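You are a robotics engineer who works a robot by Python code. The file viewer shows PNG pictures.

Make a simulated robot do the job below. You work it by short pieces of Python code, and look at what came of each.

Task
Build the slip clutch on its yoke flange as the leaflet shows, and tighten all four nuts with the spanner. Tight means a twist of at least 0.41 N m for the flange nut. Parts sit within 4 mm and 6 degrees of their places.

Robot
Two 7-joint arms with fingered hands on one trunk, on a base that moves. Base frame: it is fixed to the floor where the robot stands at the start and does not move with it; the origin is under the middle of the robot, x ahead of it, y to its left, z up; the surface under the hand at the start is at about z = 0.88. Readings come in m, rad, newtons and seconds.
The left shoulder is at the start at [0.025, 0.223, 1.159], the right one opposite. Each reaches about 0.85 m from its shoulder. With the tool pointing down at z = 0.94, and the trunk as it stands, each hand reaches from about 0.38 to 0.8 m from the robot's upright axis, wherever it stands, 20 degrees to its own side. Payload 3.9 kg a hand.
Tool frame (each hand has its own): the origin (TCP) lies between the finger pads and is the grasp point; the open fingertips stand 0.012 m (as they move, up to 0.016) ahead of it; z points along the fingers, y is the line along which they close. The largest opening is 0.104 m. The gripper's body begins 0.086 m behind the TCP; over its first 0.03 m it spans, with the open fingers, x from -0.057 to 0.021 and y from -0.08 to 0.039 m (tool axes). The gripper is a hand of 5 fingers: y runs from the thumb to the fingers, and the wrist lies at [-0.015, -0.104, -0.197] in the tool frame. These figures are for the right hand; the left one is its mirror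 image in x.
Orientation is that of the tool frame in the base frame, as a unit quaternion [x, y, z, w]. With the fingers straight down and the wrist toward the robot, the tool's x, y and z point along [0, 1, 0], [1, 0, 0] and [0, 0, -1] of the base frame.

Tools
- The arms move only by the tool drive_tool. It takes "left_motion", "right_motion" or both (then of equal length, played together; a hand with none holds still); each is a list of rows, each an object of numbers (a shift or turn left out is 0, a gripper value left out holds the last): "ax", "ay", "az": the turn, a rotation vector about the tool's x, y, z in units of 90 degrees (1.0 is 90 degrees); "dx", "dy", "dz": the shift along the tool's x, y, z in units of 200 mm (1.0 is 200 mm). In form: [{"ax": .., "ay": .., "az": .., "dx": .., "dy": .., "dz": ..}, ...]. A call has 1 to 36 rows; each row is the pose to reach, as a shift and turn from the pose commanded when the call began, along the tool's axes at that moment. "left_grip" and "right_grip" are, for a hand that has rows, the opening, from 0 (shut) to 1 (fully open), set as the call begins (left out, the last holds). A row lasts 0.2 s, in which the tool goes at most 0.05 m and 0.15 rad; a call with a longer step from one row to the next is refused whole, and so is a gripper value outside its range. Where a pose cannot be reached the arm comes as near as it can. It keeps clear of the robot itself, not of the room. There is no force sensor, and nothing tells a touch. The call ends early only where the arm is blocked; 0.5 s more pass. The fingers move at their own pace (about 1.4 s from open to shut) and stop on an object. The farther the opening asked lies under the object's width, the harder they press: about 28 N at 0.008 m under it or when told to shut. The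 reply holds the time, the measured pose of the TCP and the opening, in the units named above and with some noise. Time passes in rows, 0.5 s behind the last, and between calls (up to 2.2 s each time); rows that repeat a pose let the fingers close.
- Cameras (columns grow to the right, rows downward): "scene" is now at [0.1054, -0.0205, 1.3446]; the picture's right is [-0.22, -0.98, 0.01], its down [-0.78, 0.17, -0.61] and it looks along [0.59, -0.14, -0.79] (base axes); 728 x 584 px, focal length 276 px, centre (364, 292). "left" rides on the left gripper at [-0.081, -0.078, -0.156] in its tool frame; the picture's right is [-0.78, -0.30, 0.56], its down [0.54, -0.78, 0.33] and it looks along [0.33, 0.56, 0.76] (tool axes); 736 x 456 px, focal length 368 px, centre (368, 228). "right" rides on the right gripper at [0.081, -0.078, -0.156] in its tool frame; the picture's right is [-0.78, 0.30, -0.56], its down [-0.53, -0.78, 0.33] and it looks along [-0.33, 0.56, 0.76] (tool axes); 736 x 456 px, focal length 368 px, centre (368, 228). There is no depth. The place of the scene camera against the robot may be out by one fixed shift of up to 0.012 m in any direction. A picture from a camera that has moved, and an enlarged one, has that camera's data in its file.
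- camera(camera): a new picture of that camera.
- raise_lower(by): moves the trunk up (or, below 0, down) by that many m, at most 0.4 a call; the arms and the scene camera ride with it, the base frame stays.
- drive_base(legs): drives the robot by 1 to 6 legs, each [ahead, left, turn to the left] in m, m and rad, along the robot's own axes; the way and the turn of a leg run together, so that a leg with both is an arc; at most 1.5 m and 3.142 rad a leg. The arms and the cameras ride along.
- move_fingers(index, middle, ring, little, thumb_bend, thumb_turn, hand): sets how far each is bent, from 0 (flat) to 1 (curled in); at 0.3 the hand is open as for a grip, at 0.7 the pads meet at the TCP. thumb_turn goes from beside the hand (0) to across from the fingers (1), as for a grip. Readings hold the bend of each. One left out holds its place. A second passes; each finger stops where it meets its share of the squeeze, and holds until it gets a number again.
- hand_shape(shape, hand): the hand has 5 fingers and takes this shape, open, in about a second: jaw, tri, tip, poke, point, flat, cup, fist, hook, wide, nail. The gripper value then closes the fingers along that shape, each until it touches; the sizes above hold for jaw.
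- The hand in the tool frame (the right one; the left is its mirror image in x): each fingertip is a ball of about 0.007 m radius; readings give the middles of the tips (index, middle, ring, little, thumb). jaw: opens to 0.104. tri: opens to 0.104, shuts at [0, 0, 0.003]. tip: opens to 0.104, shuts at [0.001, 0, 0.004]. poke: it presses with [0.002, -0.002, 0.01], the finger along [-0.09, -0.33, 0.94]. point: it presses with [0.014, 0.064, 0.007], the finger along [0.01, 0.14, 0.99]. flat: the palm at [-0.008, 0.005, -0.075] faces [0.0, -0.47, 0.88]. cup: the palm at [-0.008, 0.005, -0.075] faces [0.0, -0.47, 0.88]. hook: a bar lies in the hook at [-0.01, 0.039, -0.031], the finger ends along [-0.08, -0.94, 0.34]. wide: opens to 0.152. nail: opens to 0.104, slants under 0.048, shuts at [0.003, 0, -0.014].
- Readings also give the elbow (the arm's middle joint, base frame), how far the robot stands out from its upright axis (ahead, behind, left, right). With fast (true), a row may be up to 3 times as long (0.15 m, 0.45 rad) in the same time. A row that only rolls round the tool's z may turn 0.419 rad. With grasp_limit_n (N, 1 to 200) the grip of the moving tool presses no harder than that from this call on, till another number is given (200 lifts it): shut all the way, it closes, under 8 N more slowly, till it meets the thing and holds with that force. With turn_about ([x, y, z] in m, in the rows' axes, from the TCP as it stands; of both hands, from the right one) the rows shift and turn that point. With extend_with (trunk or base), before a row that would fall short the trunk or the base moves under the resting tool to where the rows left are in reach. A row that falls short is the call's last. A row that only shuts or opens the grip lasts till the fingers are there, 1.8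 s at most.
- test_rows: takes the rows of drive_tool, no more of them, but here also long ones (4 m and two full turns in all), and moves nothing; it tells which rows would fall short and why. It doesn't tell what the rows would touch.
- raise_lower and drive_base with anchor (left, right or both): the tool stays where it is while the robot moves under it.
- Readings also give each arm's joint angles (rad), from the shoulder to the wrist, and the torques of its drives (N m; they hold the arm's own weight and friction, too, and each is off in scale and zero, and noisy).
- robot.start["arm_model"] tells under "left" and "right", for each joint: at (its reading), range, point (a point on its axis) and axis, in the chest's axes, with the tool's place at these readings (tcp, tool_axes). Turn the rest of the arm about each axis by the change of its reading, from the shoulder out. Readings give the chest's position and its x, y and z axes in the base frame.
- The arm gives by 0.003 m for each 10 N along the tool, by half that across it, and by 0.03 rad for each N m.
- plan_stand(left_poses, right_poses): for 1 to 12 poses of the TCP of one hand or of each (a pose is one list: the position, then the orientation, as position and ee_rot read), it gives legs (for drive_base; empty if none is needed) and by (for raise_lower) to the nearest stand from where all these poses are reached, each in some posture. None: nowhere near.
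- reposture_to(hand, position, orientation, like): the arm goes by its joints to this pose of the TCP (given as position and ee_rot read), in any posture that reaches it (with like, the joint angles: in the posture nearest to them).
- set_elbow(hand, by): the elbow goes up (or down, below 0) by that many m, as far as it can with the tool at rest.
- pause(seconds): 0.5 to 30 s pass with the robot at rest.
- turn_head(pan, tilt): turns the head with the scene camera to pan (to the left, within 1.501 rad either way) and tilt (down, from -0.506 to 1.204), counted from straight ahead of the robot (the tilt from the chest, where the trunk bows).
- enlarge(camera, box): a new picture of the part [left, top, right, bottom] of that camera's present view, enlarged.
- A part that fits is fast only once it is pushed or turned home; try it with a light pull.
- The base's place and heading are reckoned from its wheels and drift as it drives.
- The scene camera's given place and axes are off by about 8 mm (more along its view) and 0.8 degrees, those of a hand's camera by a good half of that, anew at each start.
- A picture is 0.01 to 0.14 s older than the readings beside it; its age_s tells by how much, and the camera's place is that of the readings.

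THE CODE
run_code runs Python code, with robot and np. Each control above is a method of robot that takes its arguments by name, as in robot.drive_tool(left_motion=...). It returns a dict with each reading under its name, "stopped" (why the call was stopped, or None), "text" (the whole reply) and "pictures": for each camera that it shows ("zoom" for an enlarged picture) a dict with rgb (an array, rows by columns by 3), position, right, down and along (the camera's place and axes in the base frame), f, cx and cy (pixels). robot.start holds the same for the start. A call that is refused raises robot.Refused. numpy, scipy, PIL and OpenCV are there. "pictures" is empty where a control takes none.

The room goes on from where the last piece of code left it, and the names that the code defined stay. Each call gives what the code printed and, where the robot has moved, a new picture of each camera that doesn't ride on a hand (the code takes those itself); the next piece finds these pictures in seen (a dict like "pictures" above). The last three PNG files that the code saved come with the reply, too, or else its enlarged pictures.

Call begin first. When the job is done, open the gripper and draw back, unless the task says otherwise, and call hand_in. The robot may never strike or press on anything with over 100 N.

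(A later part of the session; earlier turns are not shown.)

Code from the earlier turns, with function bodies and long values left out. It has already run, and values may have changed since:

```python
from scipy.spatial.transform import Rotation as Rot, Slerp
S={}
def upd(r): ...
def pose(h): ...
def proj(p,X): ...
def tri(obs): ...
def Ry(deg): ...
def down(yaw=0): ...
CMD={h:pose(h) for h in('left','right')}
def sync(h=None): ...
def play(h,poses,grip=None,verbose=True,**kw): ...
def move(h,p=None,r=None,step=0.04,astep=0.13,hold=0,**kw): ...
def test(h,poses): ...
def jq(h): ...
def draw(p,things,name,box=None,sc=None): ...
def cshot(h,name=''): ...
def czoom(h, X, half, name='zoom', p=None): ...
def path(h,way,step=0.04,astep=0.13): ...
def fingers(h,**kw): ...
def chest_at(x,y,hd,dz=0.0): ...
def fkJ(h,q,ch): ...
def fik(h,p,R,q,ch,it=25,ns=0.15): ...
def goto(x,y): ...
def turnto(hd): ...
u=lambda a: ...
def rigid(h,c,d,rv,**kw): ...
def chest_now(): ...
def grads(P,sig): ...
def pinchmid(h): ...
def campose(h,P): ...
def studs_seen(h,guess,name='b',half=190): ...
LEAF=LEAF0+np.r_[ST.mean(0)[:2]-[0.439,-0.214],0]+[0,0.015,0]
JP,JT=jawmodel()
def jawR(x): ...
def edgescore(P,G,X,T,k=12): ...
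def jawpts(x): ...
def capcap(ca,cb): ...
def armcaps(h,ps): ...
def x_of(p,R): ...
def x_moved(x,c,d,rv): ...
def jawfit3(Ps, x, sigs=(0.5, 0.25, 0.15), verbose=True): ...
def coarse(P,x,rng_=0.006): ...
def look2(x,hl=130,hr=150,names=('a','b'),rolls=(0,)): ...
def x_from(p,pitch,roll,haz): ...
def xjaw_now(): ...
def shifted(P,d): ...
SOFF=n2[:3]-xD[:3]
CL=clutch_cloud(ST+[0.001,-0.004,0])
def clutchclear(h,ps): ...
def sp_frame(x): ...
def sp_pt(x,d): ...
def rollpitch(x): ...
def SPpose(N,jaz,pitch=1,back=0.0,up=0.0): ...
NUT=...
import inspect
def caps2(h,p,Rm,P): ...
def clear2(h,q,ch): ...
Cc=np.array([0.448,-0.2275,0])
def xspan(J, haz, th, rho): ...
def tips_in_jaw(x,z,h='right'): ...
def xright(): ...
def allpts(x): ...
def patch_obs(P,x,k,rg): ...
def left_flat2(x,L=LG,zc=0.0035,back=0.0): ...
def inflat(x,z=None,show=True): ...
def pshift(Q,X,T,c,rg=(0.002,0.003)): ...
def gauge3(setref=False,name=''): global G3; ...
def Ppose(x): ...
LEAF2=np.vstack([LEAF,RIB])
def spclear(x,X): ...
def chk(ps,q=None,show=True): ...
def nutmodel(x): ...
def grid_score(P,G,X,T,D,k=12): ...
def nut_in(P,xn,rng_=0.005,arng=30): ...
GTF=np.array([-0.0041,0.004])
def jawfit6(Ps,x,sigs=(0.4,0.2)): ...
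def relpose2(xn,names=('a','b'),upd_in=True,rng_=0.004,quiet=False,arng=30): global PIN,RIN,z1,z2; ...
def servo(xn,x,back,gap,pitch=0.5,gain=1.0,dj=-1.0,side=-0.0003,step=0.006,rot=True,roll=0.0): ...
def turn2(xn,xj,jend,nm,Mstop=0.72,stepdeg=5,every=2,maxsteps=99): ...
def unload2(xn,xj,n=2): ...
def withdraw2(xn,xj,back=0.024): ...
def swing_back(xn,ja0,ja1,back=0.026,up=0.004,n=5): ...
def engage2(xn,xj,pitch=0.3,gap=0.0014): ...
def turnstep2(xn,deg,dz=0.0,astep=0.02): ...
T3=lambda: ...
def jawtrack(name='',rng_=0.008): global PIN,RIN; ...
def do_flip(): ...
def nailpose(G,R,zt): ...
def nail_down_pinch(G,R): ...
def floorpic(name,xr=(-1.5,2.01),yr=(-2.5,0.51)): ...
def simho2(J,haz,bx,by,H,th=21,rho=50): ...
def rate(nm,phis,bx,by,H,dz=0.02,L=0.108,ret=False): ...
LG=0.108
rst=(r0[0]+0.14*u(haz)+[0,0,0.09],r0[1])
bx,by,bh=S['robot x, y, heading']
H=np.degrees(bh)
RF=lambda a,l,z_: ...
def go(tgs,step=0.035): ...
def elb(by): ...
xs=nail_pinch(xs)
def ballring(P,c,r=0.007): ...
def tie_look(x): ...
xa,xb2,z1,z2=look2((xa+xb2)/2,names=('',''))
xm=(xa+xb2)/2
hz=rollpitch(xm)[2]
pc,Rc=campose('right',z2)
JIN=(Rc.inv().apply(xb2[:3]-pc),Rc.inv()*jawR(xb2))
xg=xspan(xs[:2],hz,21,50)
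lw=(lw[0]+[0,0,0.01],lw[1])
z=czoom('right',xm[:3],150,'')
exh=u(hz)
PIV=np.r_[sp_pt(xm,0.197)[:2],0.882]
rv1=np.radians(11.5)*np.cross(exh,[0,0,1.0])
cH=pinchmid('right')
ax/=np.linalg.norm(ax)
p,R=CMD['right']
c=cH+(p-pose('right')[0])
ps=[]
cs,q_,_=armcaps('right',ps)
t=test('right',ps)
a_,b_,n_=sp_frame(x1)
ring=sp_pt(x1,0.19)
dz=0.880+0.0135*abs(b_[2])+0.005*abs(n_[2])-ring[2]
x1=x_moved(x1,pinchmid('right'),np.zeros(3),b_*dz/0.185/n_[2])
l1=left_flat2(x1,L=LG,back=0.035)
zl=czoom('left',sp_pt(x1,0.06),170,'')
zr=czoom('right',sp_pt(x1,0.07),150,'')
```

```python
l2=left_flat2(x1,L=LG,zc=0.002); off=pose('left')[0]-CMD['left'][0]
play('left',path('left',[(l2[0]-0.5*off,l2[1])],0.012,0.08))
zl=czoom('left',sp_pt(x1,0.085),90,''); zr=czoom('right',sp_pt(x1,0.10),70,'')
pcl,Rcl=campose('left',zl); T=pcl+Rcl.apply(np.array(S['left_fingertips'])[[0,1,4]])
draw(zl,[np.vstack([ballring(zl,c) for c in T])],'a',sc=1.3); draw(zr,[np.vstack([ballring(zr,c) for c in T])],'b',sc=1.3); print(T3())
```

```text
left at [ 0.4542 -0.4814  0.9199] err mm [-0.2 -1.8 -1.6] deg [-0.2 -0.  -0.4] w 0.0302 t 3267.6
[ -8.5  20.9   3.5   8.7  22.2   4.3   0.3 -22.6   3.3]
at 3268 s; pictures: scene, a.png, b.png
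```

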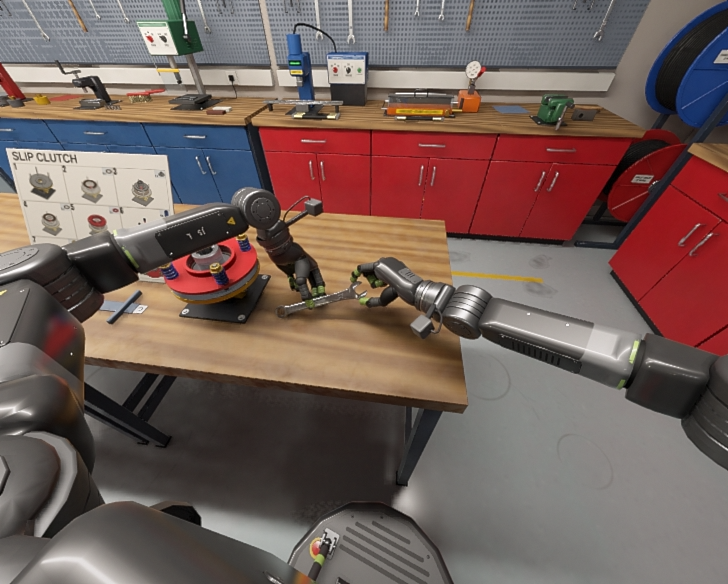

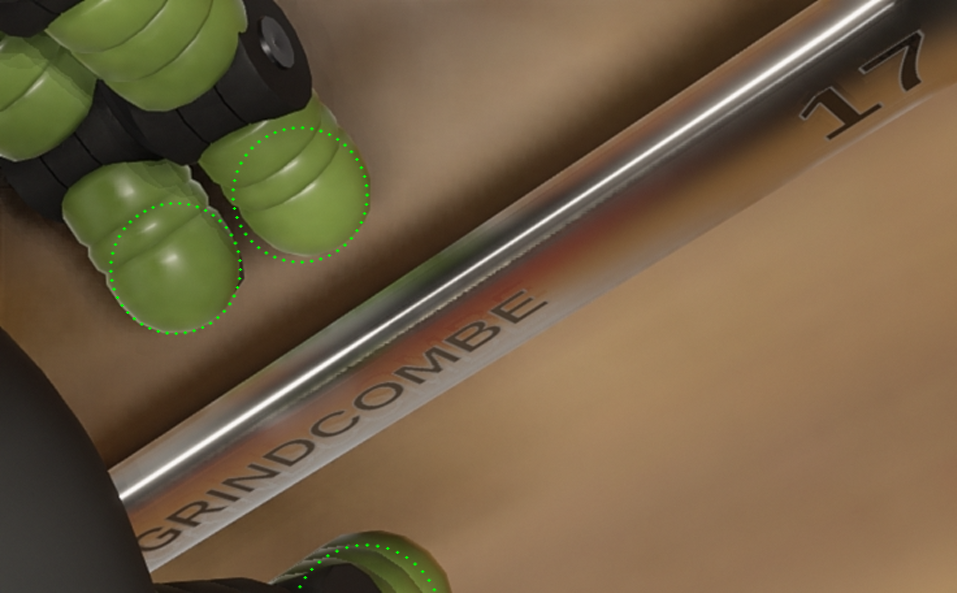

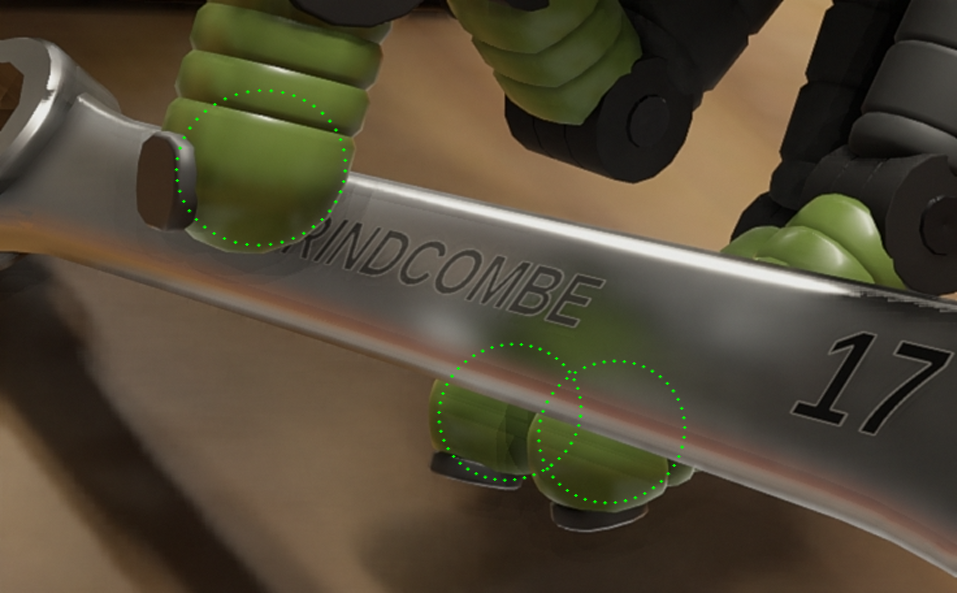

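```python
for nm,ul,ur in [('N',(255,470),(350,248)),('D',(293,444),(385,254)),('O',(378,393),(462,272)),('E',(523,304),(577,301)),('1',(835,112),(835,378))]:
    X,e=tri([(zl,ul[0]/1.3,ul[1]/1.3),(zr,(ur[0]+6)/1.3,(ur[1]-5)/1.3)]); print(nm,(Rcl.inv().apply(X-pcl)*1000).round(1),np.round(e,1).ravel())
```

```text
N [ 6.1 -5.2  1.5] [-1.   8.   7.5  3.7]
D [ 1.  -5.1  1.1] [-1.   7.7  7.3  3.5]
O [-9.9 -4.8  0.7] [-0.6  4.1  3.9  1.8]
E [-26.9  -4.8   0.5] [-0.8  4.8  4.7  1.9]
1 [-60.1  -4.    0.8] [-1.   4.3  4.6  1.3]
at 3268 s; pictures: none, as the robot has not moved
```

```python
p,R=CMD['left']; move('left',p+R.apply([0,-0.0027,-0.0009]),step=0.003,verbose=False)
play('left',[CMD['left']],grip=0.0,grasp_limit_n=27,verbose=False); print(S['t'],T3(),S['left_width'])
fingers('left',thumb_turn=0.99); print(S['t'],T3(),S['left_bend'])
zl=czoom('left',sp_pt(x1,0.085),90,'a'); zr=czoom('right',sp_pt(x1,0.10),70,'b')
```

```text
3269.9 [-10.    4.7   3.8   9.4   4.1   3.3  -1.3 -10.6   2.2] 0.0001
3270.9 [-10.    4.7   3.8   7.    3.9   2.5  -2.5 -10.4   2. ] [0.7, 0.71, 0.99, 1.0, 0.68, 1.0]
at 3271 s; pictures: scene, a.png, b.png
```

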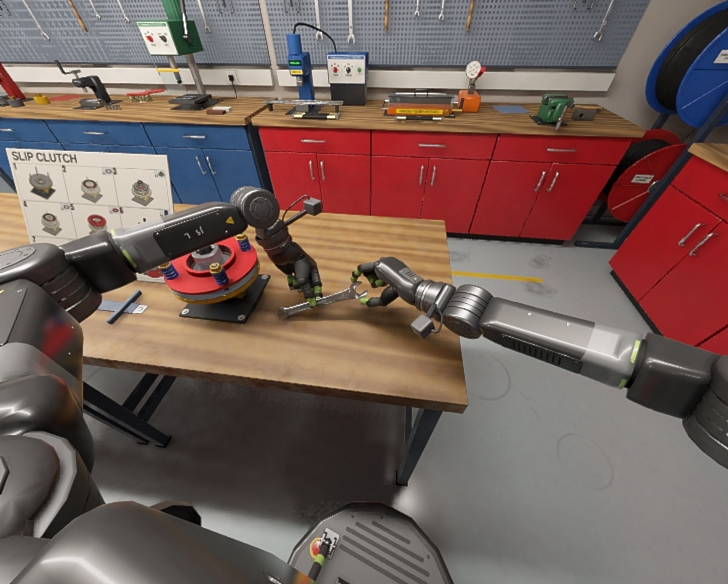

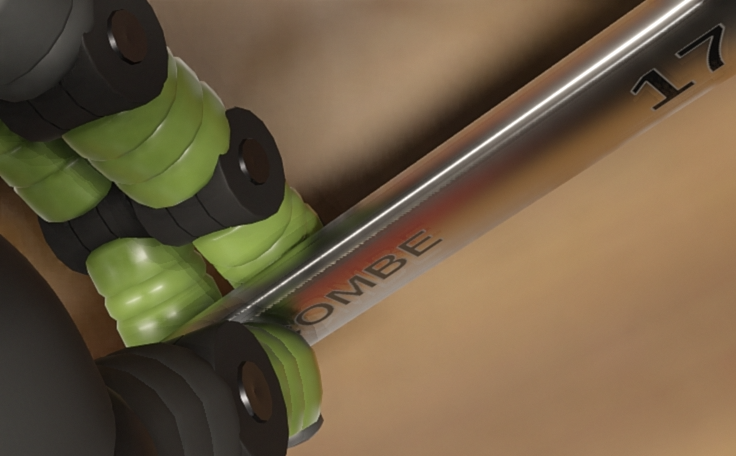

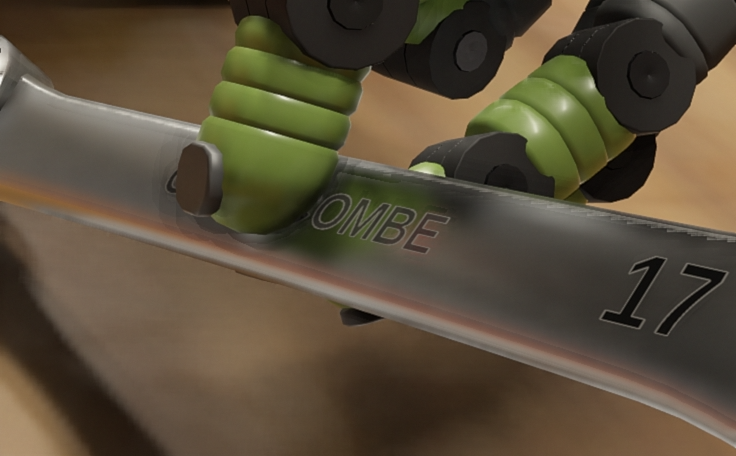

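```python
play('right',[CMD['right']],grip=0.56,verbose=False)
a_,b_,n_=sp_frame(x1); p,R=CMD['right']; move('right',p+0.04*a_,step=0.012,verbose=False)
p,R=CMD['left']; move('left',p+[0,0,0.006],step=0.004,verbose=False); print(T3())
xa,xb2,z1,z2=look2(x1+np.r_[0,0,0.005,0,0,0],rolls=(-5,0,5)); pin,rin=inflat(xa,z1); PIN,RIN=pin.copy(),rin
for k in range(2):
    upd(robot.pause(seconds=2)); xa,xb2,z1,z2=look2(xjaw_now()); pin,rin=inflat(xa,z1); print(T3())
```

```text
[ -9.7   4.9   4.9   7.    3.9   2.5  -2.5 -10.4   2. ]
jaw [ 0.4858 -0.5735  0.9534] az -48.9 pitch,roll,haz [14.7, 46.5, -71.8] diff [-0.5  0.4  0.1] score 0.359
  in hand: jaw [-101.6    7.9    2.1] grip y 3.7 z 4.1 | jaw up -4.2 roll -0.3 yaw 1.5
jaw [ 0.4848 -0.5687  0.9513] az -47.1 pitch,roll,haz [14.5, 46.6, -69.9] diff [ 5.6 -3.6  0.5] score 0.363
  in hand: jaw [-93.6   6.1   3.2] grip y 0.1 z 7.1 | jaw up -5.7 roll 0.3 yaw 0.4
[ -9.7   4.9   4.9   7.    3.9   2.5  -2.5 -10.4   2. ]
jaw [ 0.4848 -0.5687  0.9513] az -47.1 pitch,roll,haz [14.5, 46.7, -69.9] diff [ 5.6 -3.6  0.5] score 0.357
  in hand: jaw [-93.6   6.1   3.2] grip y 0.1 z 7.1 | jaw up -5.7 roll 0.4 yaw 0.4
[ -9.7   4.9   4.9   7.    3.9   2.5  -2.5 -10.4   2. ]
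at 3279 s; pictures: scene, a.png, b.png
```

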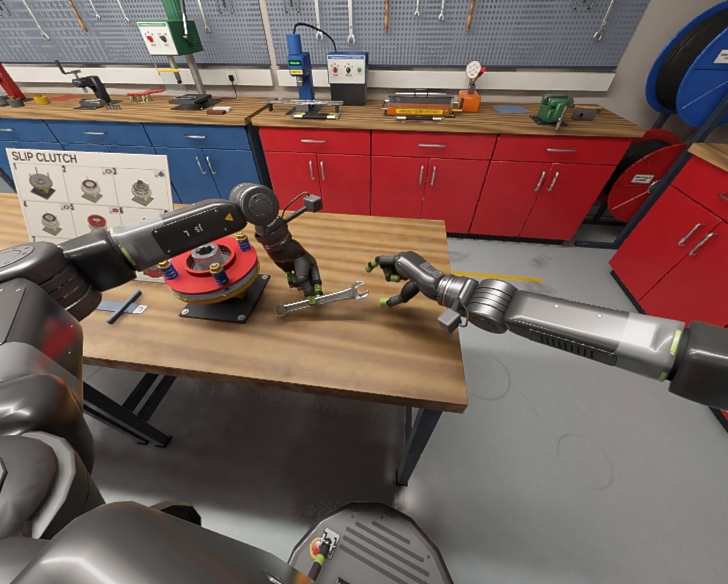

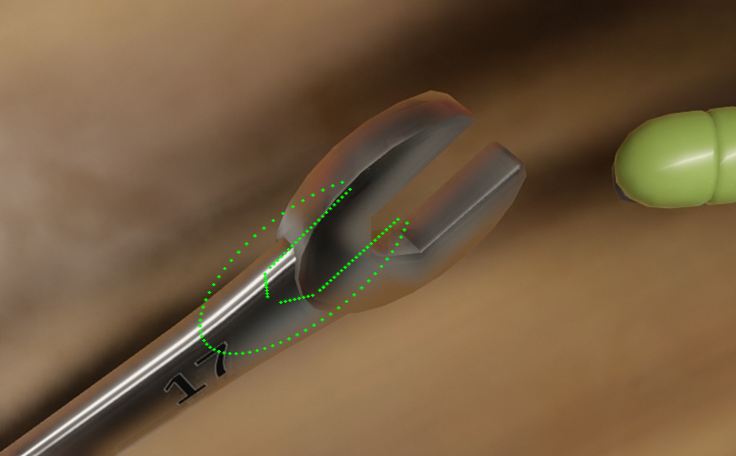

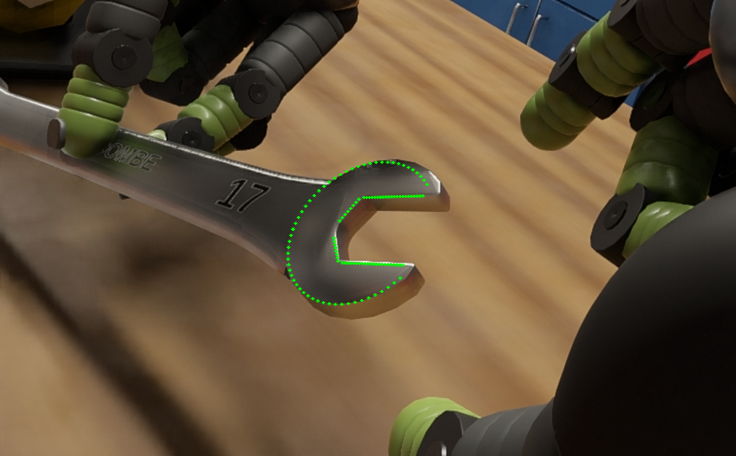

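```python
X1,e1=tri([(z1,474,117),(z2,440,195)]); X2,e2=tri([(z1,525,167),(z2,415,265)]); print(np.linalg.norm(X1-X2),e1,e2)
tipm=JP[np.argsort(-JP[:,0])[:4]].mean(0); print(tipm)
x0=xb2.copy(); x0=x_moved(x1,x1[:3],np.zeros(3),np.radians(4)*-sp_frame(x1)[1]*-1); x0[:3]=(X1+X2)/2-jawR(x0).apply(tipm)
s,xa,xb2=jawfit3([z1,z2],x0); pin,rin=inflat(xa,z1); PIN,RIN=pin.copy(),rin
draw(z1,[jawpts(xa)],'a',sc=1.2); draw(z2,[jawpts(xb2)],'b',sc=1.2);
```

```text
0.018650714317080253 [array([-3.9, 10.1]), array([6.4, 0. ])] [array([-2.8,  7.5]), array([5.5, 0.1])]
[0.0098 0.     0.    ]
jaw [ 0.4836 -0.5807  0.9583] az -50.0 pitch,roll,haz [12.9, 43.3, -71.5] shift [-2.8  0.5] score 0.459
  in hand: jaw [-110.     3.1    2. ] grip y -4.7 z 1.7 | jaw up -5.6 roll -4.2 yaw 2.6
at 3279 s; pictures: a.png, b.png
```

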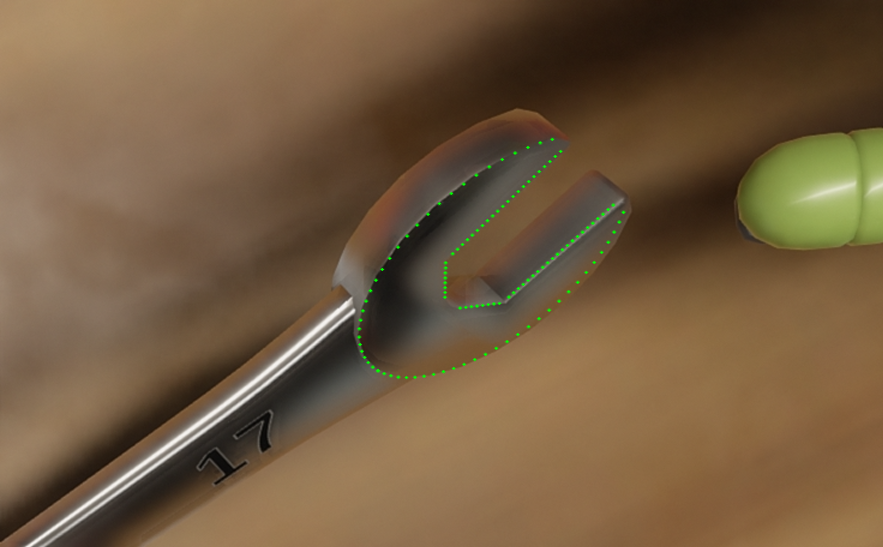

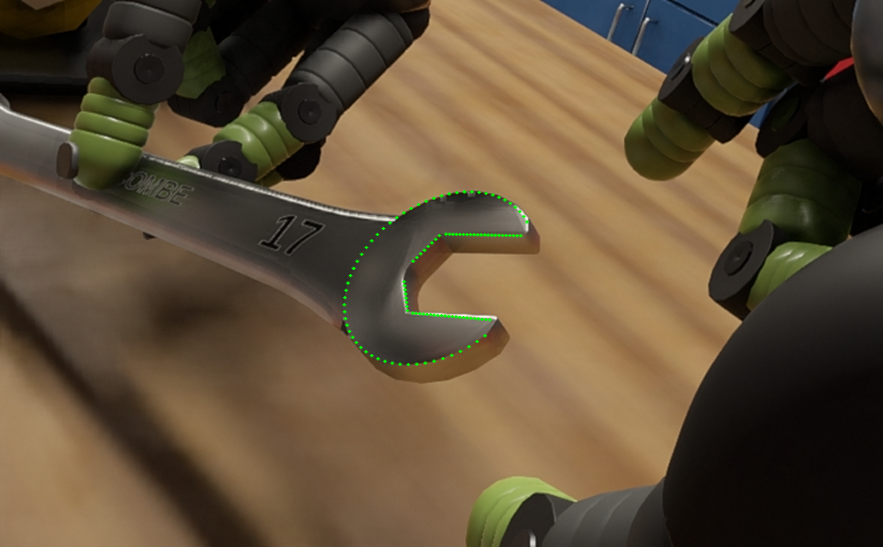

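```python
fingers('left',thumb_turn=1.0); print(T3())
GTF[:]=[-0.0066,0.002]
def jawtrack2(name='',rng_=0.008,second='right'):
    global PIN,RIN
    xj=xjaw_now(); z1=czoom('left',xj[:3],105,''); z2=czoom(second,xj[:3]+(SOFF if second=='scene' else 0),110 if second=='right' else 40,'')
    if second=='scene': z2=shifted(z2,-SOFF)
    pc,Rc=campose('left',z1); xj=x_of(pc+Rc.apply(PIN),Rc*RIN); cs=[coarse(P,xj,r) for P,r in ((z1,rng_),(z2,rng_+0.004))]; X,e=tri([(P,*proj(P,c_[1])) for P,c_ in zip((z1,z2),cs)])
    v=X-np.array(z1['position']); v/=np.linalg.norm(v); X1=cs[0][1]+v*(v@(X-cs[0][1])); v=X1-np.array(z2['position']); v/=np.linalg.norm(v); d=cs[1][1]-X1; d-=v*(v@d); z2=shifted(z2,-d)
    x=jawfit6([z1,z2],np.r_[X1,xj[3:]]); s=[edgescore(P,grads(P,1.2),jawpts(x),jawR(x).apply(JT)) for P in (z1,z2)]
    pi_,ri_=inflat(x,z1); print('     ',np.round(s,2),'t',S['t'],T3())
    if min(s)>0.38: PIN,RIN=pi_,ri_
    if name: draw(z1,[jawpts(x)],name,sc=1); draw(z2,[jawpts(x)],name+'2',sc=1)
    return x
jawtrack2('a')
```

```text
[-9.7  4.6  4.6  7.   3.9  2.5  0.1 -9.4  1.5]
  in hand: jaw [-109.7    0.3    2.4] grip y -3.4 z 3.2 | jaw up -3.5 roll -4.1 yaw 2.1
      [0.46 0.54] t 3279.7 [-9.7  4.6  4.6  7.   3.9  2.5  0.1 -9.4  1.5]
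at 3280 s; pictures: scene, a.png, a2.png
```

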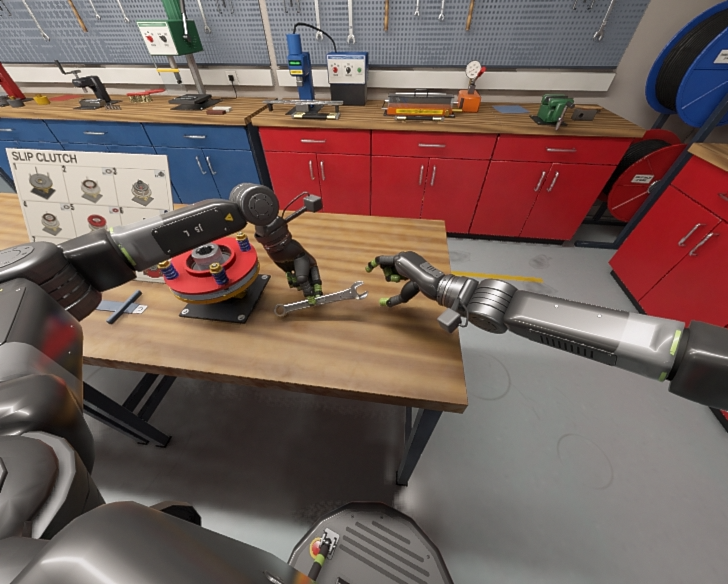

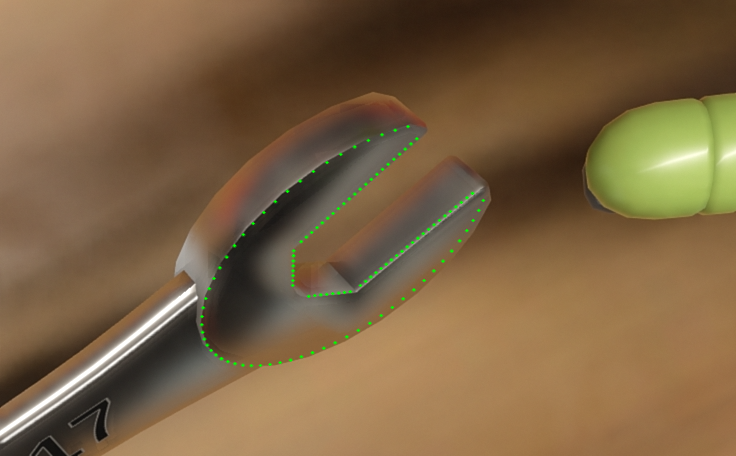

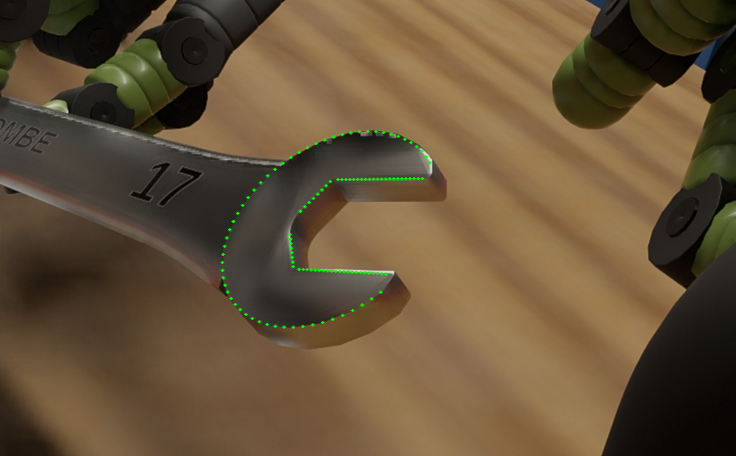

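```python
pin,rin=PIN.copy(),RIN; gauge3(True,'c')
p,R=CMD['right']; ps=path('right',[(p+[0.0,-0.05,0.04],R),rst,(RF(0.42,-0.28,1.2),down(H))],0.04,0.12); t=test('right',ps); print(t[:30]); play('right',ps)
p,R=CMD['left']; xc=x_from(RF(0.62,0.07,1.125),0,0,H-15)
ps=path('left',[(p+[0,0,0.03],R),Ppose(x_from(np.r_[0.53,-0.61,1.0],0,0,H-45)),Ppose(xc)],0.02,0.07); o,q_=chk(ps); print(len(ps),q_.round(2),Ppose(xc)[0],test('left',ps[:36])[:30])
```

```text
ref [array([0.3909, 1.435 ]), array([ 0.2332, -8.5663])]
  SLIP letters along 0.00 out 0.00 | 17 along 0.00 out 0.00 | at grip out 0.00 | sc 0.61 0.10 tips y [ 4.6  3.9 -9.4] t 3279.7
right hand would fall short: r
STOPPED None | err [ 0.1023  0.2285 -0.132 ] [0.636  0.0796 0.3356]
t: 3283.0
left_position: [0.4524, -0.479, 0.928]
left_ee_rot: [0.602, 0.706, -0.363, -0.086]
left_width: 0.0018
left_shape: fingers
left_bend: [0.69, 0.71, 0.99, 1.0, 0.68, 1.0]
left_fingertips: [[-0.0097, 0.0046, 0.0046], [0.007, 0.0039, 0.0025], [0.0251, -0.0058, -0.0609], [0.035, -0.0075, -0.0669], [0.0001, -0.0094, 0.0015]]
left_joint angles: [1.272, 1.15, -1.255, 1.623, -1.449, 1.381, -2.311]
left_joint torques: [14.34, 2.44, 7.85, 0.49, 0.55, -0.3, 0.08]
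left_elbow: [0.2138, -0.2372, 1.1282]
right_position: [0.4609, -0.8326, 1.068]
right_ee_rot: [0.597, 0.738, 0.175, -0.26]
right_width: 
err 0.0 margin 0.13 clutch 0.066 leaflet 0.246 table 0.033 spanner-leaflet 0.316
27 [ 1.67  0.73 -1.48  1.31 -0.77  1.37 -1.28] [ 0.5032 -0.7002  1.1186] every row is in reach
left fin
at 3283 s; pictures: scene, c.png
```

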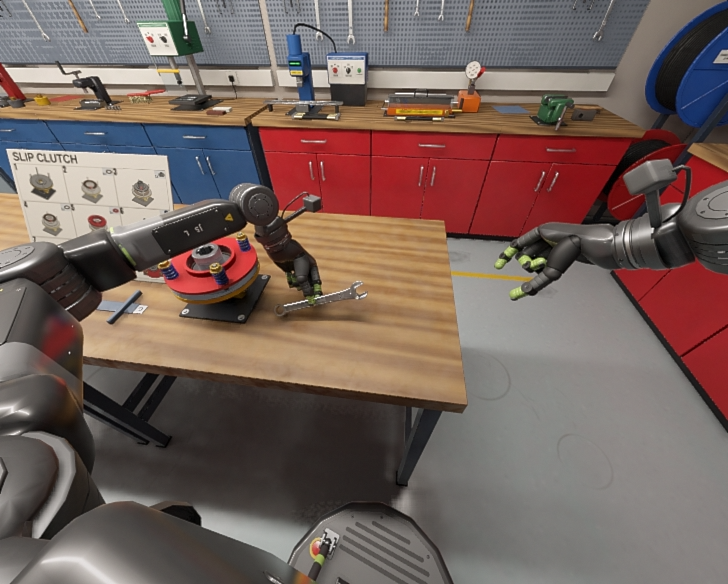

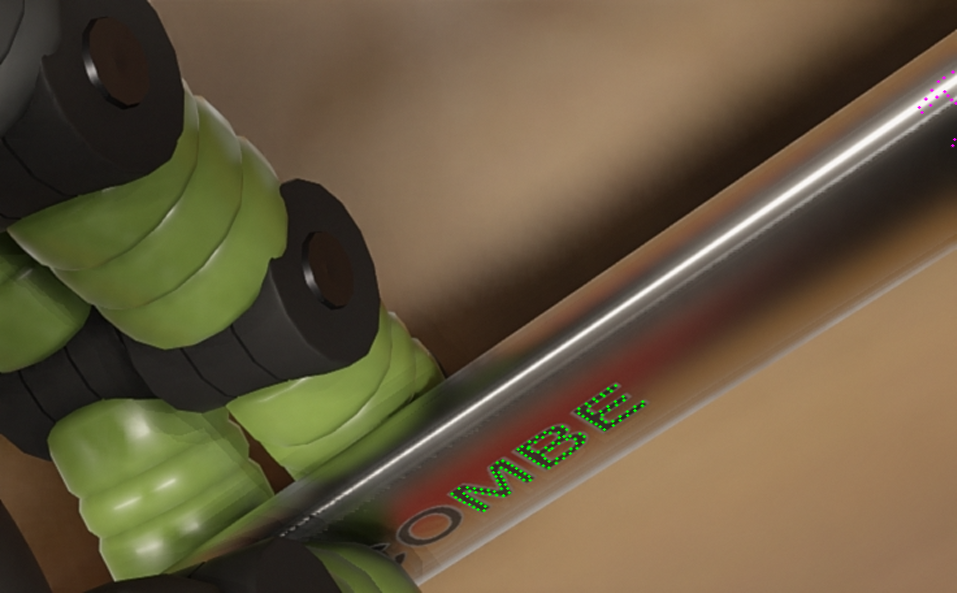

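```python
print(t[:330]); print(jq('right').round(2))
BOX1=[365,205,525,304]; gauge3(True,'c')
for tg in [(RF(0.52,-0.25,1.18),down(H)),(RF(0.50,-0.30,1.2),down(H+10)*Ry(20)),(RF(0.55,-0.2,1.15),down(H+15)*Ry(15))]:
    print(test('right',path('right',[tg],0.04,0.12))[:150])
```

```text
right hand would fall short: row 14, 15, 16, 17, 18, 19, 20, 21 (row 14: joint 3, 7 at its end (1 is at the shoulder); short by 0.022 m and 0.07 rad; another posture of the arm reaches the last pose; with extend_with the robot looks for a place from which the rows are in reach)
right fingertips at the last pose, as now bent (bas
[ 2.41  0.47 -2.57  1.77  0.01  0.32  2.98]
ref [array([0.369 , 1.4754]), array([0.2204, 1.6026])]
  SLIP letters along 0.00 out 0.00 | 17 along 0.00 out 0.00 | at grip out 0.00 | sc 0.59 0.69 tips y [ 4.6  3.9 -9.4] t 3283.0
right hand would fall short: row 1, 2, 3, 4, 5, 6, 7 (row 1: joint 3, 7 at its end (1 is at the shoulder); short by 0.032 m and 0.105 rad; another pos
right hand would fall short: row 1, 2, 3, 4, 5, 6, 7, 8 (row 1: joint 3, 7 at its end (1 is at the shoulder); short by 0.025 m and 0.052 rad; another 
right hand would fall short: row 1, 2, 3, 4, 5 (row 1: joint 3, 7 at its end (1 is at the shoulder); short by 0.029 m and 0.07 rad; another posture of
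at 3283 s; pictures: scene, c.png
```

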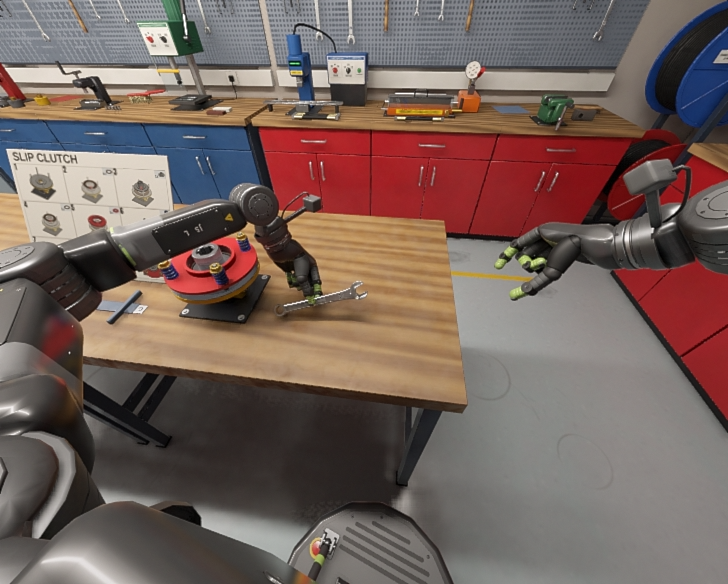

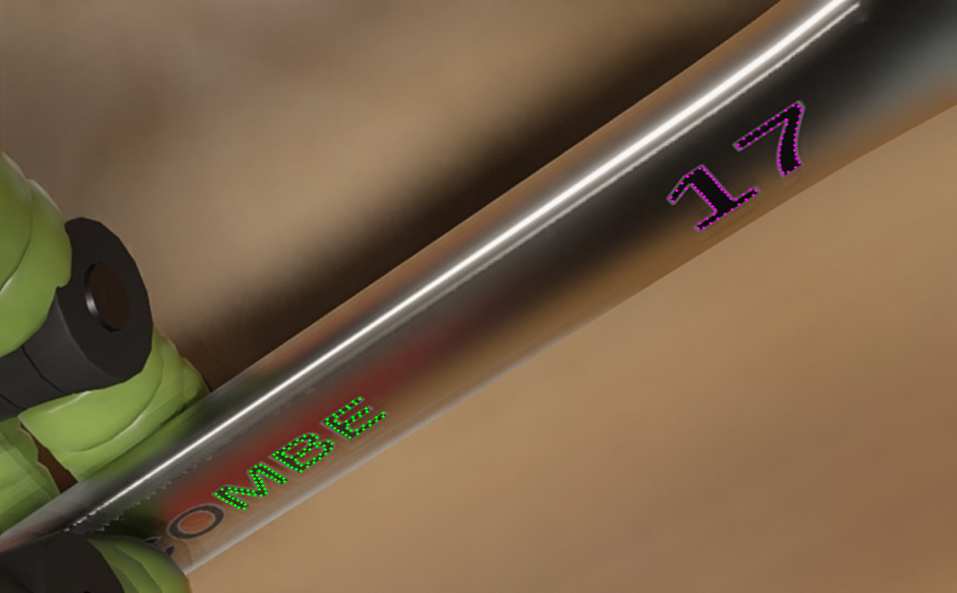

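```python
ch=chest_now(); tg=(RF(0.46,-0.28,1.2),down(H)); QR=np.array([1.92,1.19,-1.13,2.02,1.52,-1.75,0.81]); qn,e,_=fik('right',*tg,QR,ch,it=50); q=jq('right'); cl_=armcaps('left',[CMD['left']])[0]
o=[]
for t in np.linspace(0,1,7):
    qq=q+(qn-q)*t; p_,Rm,J_,P_=fkJ('right',qq,ch); o.append([p_[2],capcap(caps2('right',p_,Rm,P_),cl_)[0]]); print(p_.round(2),o[-1])
assert np.array(o)[:,0].min()>1.0 and np.array(o)[:,1].min()>0.15
r=upd(robot.reposture_to(hand='right',position=tg[0].tolist(),orientation=tg[1].as_quat().tolist(),like=qn.tolist())); print(r['stopped'],jq('right').round(2)); sync('right'); gauge3()
```

```text
[ 0.46 -0.83  1.07] [np.float64(1.0709027787734196), np.float64(0.296)]
[ 0.52 -0.82  1.14] [np.float64(1.1436344470839495), np.float64(0.281)]
[ 0.56 -0.85  1.2 ] [np.float64(1.2033587903291545), np.float64(0.306)]
[ 0.57 -0.91  1.23] [np.float64(1.2314946915608882), np.float64(0.306)]
[ 0.54 -0.98  1.23] [np.float64(1.2289203640234119), np.float64(0.306)]
[ 0.48 -1.03  1.21] [np.float64(1.2120813993129973), np.float64(0.306)]
[ 0.4  -1.07  1.2 ] [np.float64(1.2), np.float64(0.306)]
None [ 2.03  1.06 -1.36  1.86  1.47 -1.61  0.79]
  SLIP letters along -0.03 out 0.06 | 17 along -0.02 out 0.18 | at grip out 0.03 | sc 0.61 0.70 tips y [ 4.6  3.9 -9.4] t 3286.4
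at 3286 s; pictures: scene, 4865_zoom.png
```

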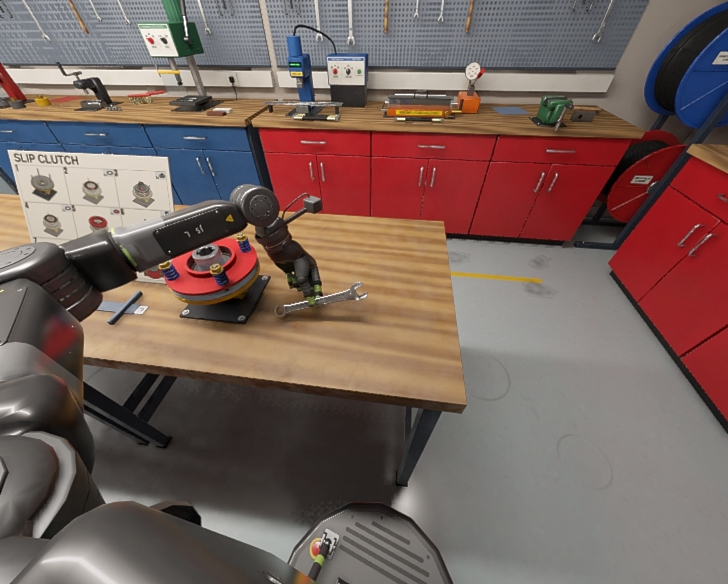

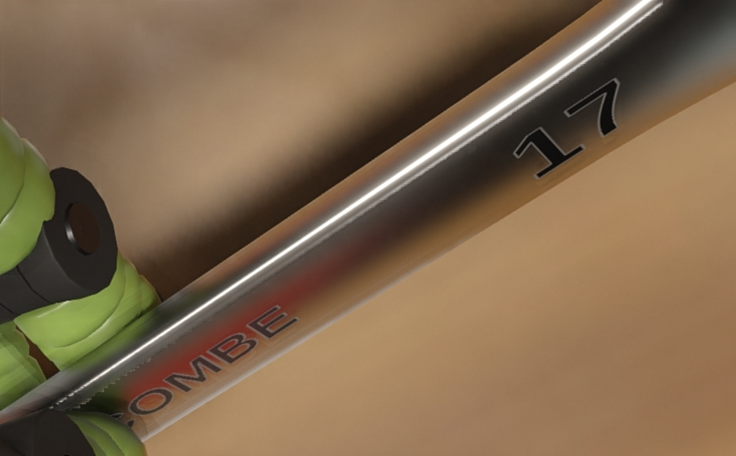

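```python
p,R=CMD['left']; xc=x_from(RF(0.61,0.13,1.13),0,0,H-12)
ps=path('left',[(p+[0,0,0.03],R),Ppose(x_from(np.r_[0.54,-0.60,1.0],0,0,H-40)),Ppose(xc)],0.02,0.07); o,q_=chk(ps); t=test('left',ps[:36]); assert t.startswith('every'),t
play('left',ps); gauge3(); print(jq('left').round(2),S['left_elbow'])
```

```text
err 0.0 margin 0.18 clutch 0.063 leaflet 0.235 table 0.033 spanner-leaflet 0.316
left at [ 0.4987 -0.6459  1.1198] err mm [-0.8 -1.2 -3.8] deg [ 0.2  0.3 -0.3] w 0.0018 t 3292.5
  SLIP letters along -0.02 out 0.14 | 17 along 0.08 out -1.22 | at grip out 0.55 | sc 0.50 0.74 tips y [ 4.6  3.9 -9.3] t 3292.5
[ 1.52  0.85 -1.2   1.37 -0.91  1.5  -1.2 ] [0.2872, -0.305, 1.1552]
at 3292 s; pictures: scene, 4869_zoom.png
```

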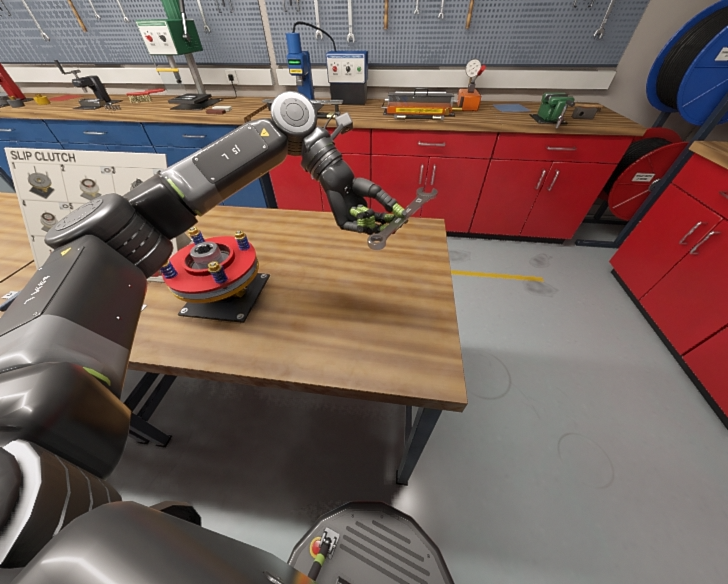

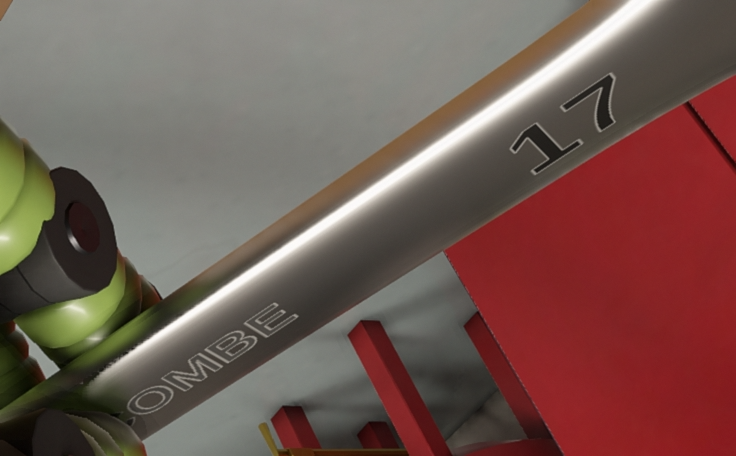

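```python
q=jq('left'); dzc=chest_now()[0][2]-1.16; o=[]
for b in [(bx+(-0.152-bx)*t,by+(-0.30-by)*t,H) for t in np.linspace(0,1,6)]+[(-0.152,-0.30,h_) for h_ in (0,8,15)]:
    c_=chest_at(*b,dzc); p_,Rm,J_,P_=fkJ('left',q,c_); x_=x_of(p_+Rm@PIN,Rot.from_matrix(Rm)*RIN); o.append(list(clear2('left',q,c_)[:2])+[spclear(x_,LEAF2)])
print(np.round(o,3).min(0)); assert np.min(o)>0.03
goto(-0.152,-0.30); gauge3(); turnto(15); gauge3(); upd(robot.turn_head(pan=0.0,tilt=0.7))
P=cshot('scene',''); draw(P,[np.array([NUT[k][:3] for k in 'ABCD']),LEAF[::3]],'a',box=[200,100,560,380]);
```

```text
[0.048 0.105 0.117]
drive None [-0.1532, -0.2974, -0.133] 3295.8
  SLIP letters along -0.02 out 0.15 | 17 along 0.08 out -1.18 | at grip out 0.55 | sc 0.50 0.74 tips y [ 4.6  3.9 -9.3] t 3295.8
drive None [-0.1525, -0.2927, 0.263] 3297.5
  SLIP letters along 0.15 out -1.29 | 17 along 0.16 out -1.20 | at grip out -1.31 | sc 0.54 0.77 tips y [ 4.6  3.9 -9.3] t 3297.5
at 3299 s; pictures: scene, a.png
```

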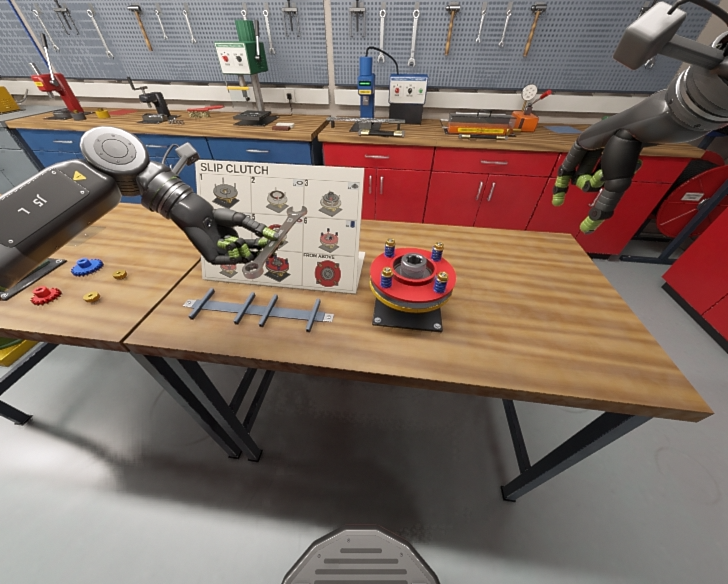

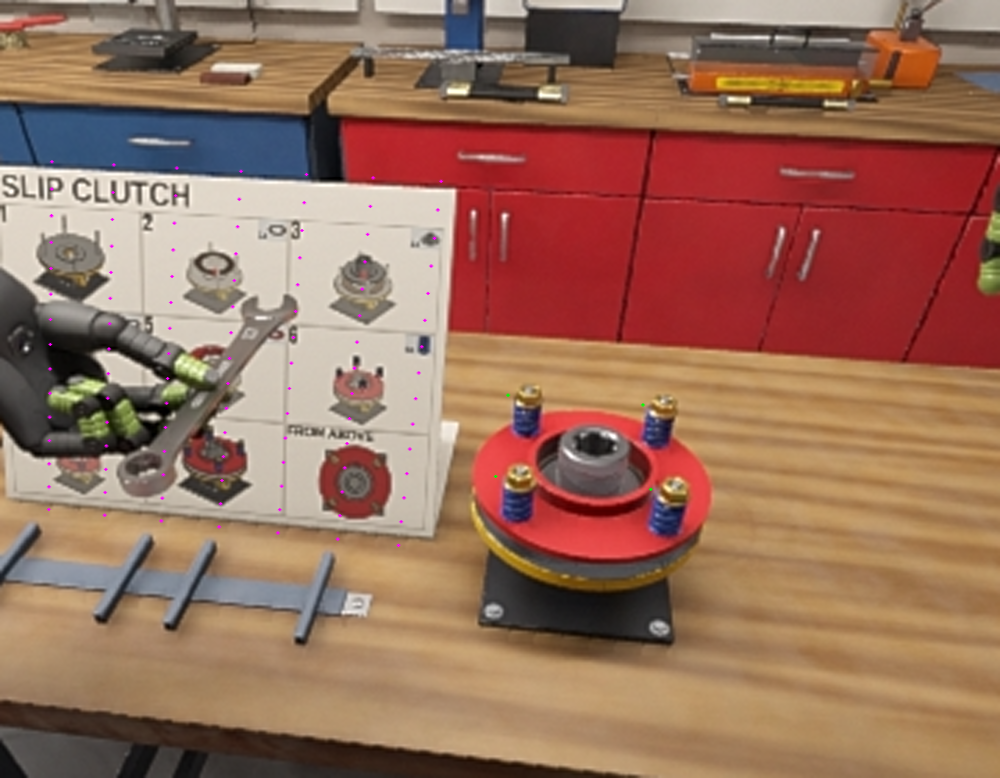

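```python
bx,by,bh=S['robot x, y, heading']; H=np.degrees(bh)
ps=path('right',[(np.array([0.44,-0.39,1.17]),down(H))],0.04,0.12); t=test('right',ps); assert t.startswith('every'),t; play('right',ps); sync('right')
xP,st=studs_seen('right',np.array([0.46,-0.243]),'b'); print(xP[:3],np.degrees(xP[3:]) if len(xP)>3 else '',st.round(4))
```

```text
right at [ 0.4404 -0.3874  1.1717] err mm [0.4 2.6 1.7] deg [ 0.1 -0.1 -0.3] w 0.0588 t 3300.6
fit [ 0.4561 -0.2479  0.985 ] tilt deg [0. 0.] res 0.24 146
[ 0.4561 -0.2479  0.985 ] [0. 0.] [[ 0.5018 -0.1862  1.029 ]
 [ 0.3951 -0.2058  1.029 ]
 [ 0.407  -0.3099  1.029 ]
 [ 0.5162 -0.2954  1.029 ]]
at 3301 s; pictures: scene, b.png
```

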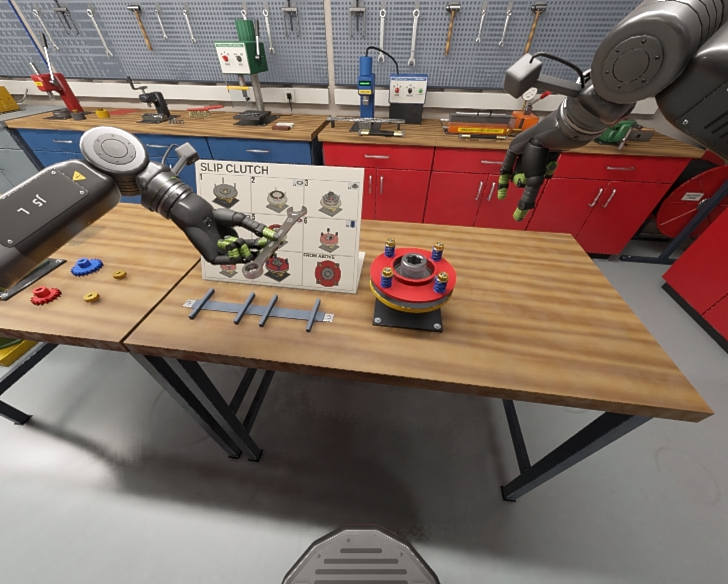

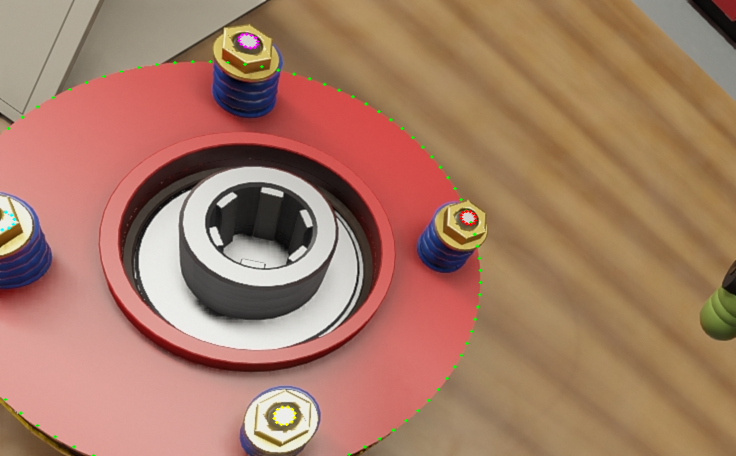

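```python
SH=np.array([0.0064,-0.0204,0]); 
for k in NUT: NUT[k]=NUT[k].copy(); NUT[k][:3]+=SH
CL=CL+SH; LEAF=LEAF+SH; LEAF2=LEAF2+SH; Cc=Cc+SH
def observe(xn):
    R=down(H); p=xn[:3]-R.apply([0.10,0.015,0.115]); ps=path('right',[(p,R)],0.04,0.12); t=test('right',ps); assert t.startswith('every'),t; play('right',ps,verbose=False)
ROFF=np.zeros(3)
s_=inspect.getsource(relpose2).replace("def relpose2","def relpose3").replace("z2=czoom('scene',c+SOFF,50,''); z2=shifted(z2,-SOFF)","z2=czoom('right',c+ROFF,70,''); z2=shifted(z2,-ROFF)").replace("SOFF[:]+=0.5*d2","ROFF[:]+=0.5*d2").replace("n1[3]=0.8*a1+0.2*a2","n1[3]=0.3*a1+0.7*a2").replace("box=[uu[0]-160,uu[1]-100,uu[0]+160,uu[1]+100]","box=[uu[0]-220,uu[1]-150,uu[0]+220,uu[1]+150]")
REL3SRC=s_; exec(s_); relpose=relpose3
xn=NUT['B'].copy(); observe(xn)
z=czoom('right',xn[:3],70,''); d,a,s=nut_in(z,xn); print(d,np.degrees(a)%60,s); draw(shifted(z,-d),[nutmodel(np.r_[xn[:3],a,0,0])[0]],'b',sc=1); xn[3]=a%np.radians(60)
ps=path('left',[SPpose(xn,25,0,0.03,0.05),SPpose(xn,25,0,0.012,0.018)],0.02,0.07); o,q_=chk(ps); print(test('left',ps)[:30])
cr=armcaps('right',[CMD['right']])[0]
for ja in (5,25,45,66):
    o,q2=chk([SPpose(xn,ja,0,b,0) for b in (0.025,0)],q_); p_,Rm,J_,P_=fkJ('left',q2,chest_now()); print('   ',ja,capcap(caps2('left',p_,Rm,P_),cr),q2.round(2))
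```

```text
[-0.0006  0.0009 -0.0007] 5.914106205198812 0.7711710948361343
err 0.0 margin 0.58 clutch 0.074 leaflet 0.198 table 0.112 spanner-leaflet 0.141
every row is in reach
left fin
err 0.0 margin 0.72 clutch 0.067 leaflet 0.142 table 0.094 spanner-leaflet 0.149
    5 (np.float64(0.169), (5, 8)) [ 1.38  0.6  -1.32  1.48 -1.    1.29 -1.25]
err 0.0 margin 0.60 clutch 0.057 leaflet 0.189 table 0.094 spanner-leaflet 0.148
    25 (np.float64(0.146), (5, 8)) [ 1.36  0.67 -1.35  1.81 -1.29  0.93 -0.7 ]
err 0.0 margin 0.45 clutch 0.043 leaflet 0.214 table 0.094 spanner-leaflet 0.147
    45 (np.float64(0.121), (5, 8)) [ 1.46  0.6  -1.51  2.   -1.86  0.76  0.13]
err 0.0 margin 0.47 clutch 0.026 leaflet 0.229 table 0.094 spanner-leaflet 0.145
    66 (np.float64(0.098), (5, 8)) [ 1.46  0.38 -1.52  2.02 -2.35  1.03  0.84]
at 3302 s; pictures: scene, b.png
```

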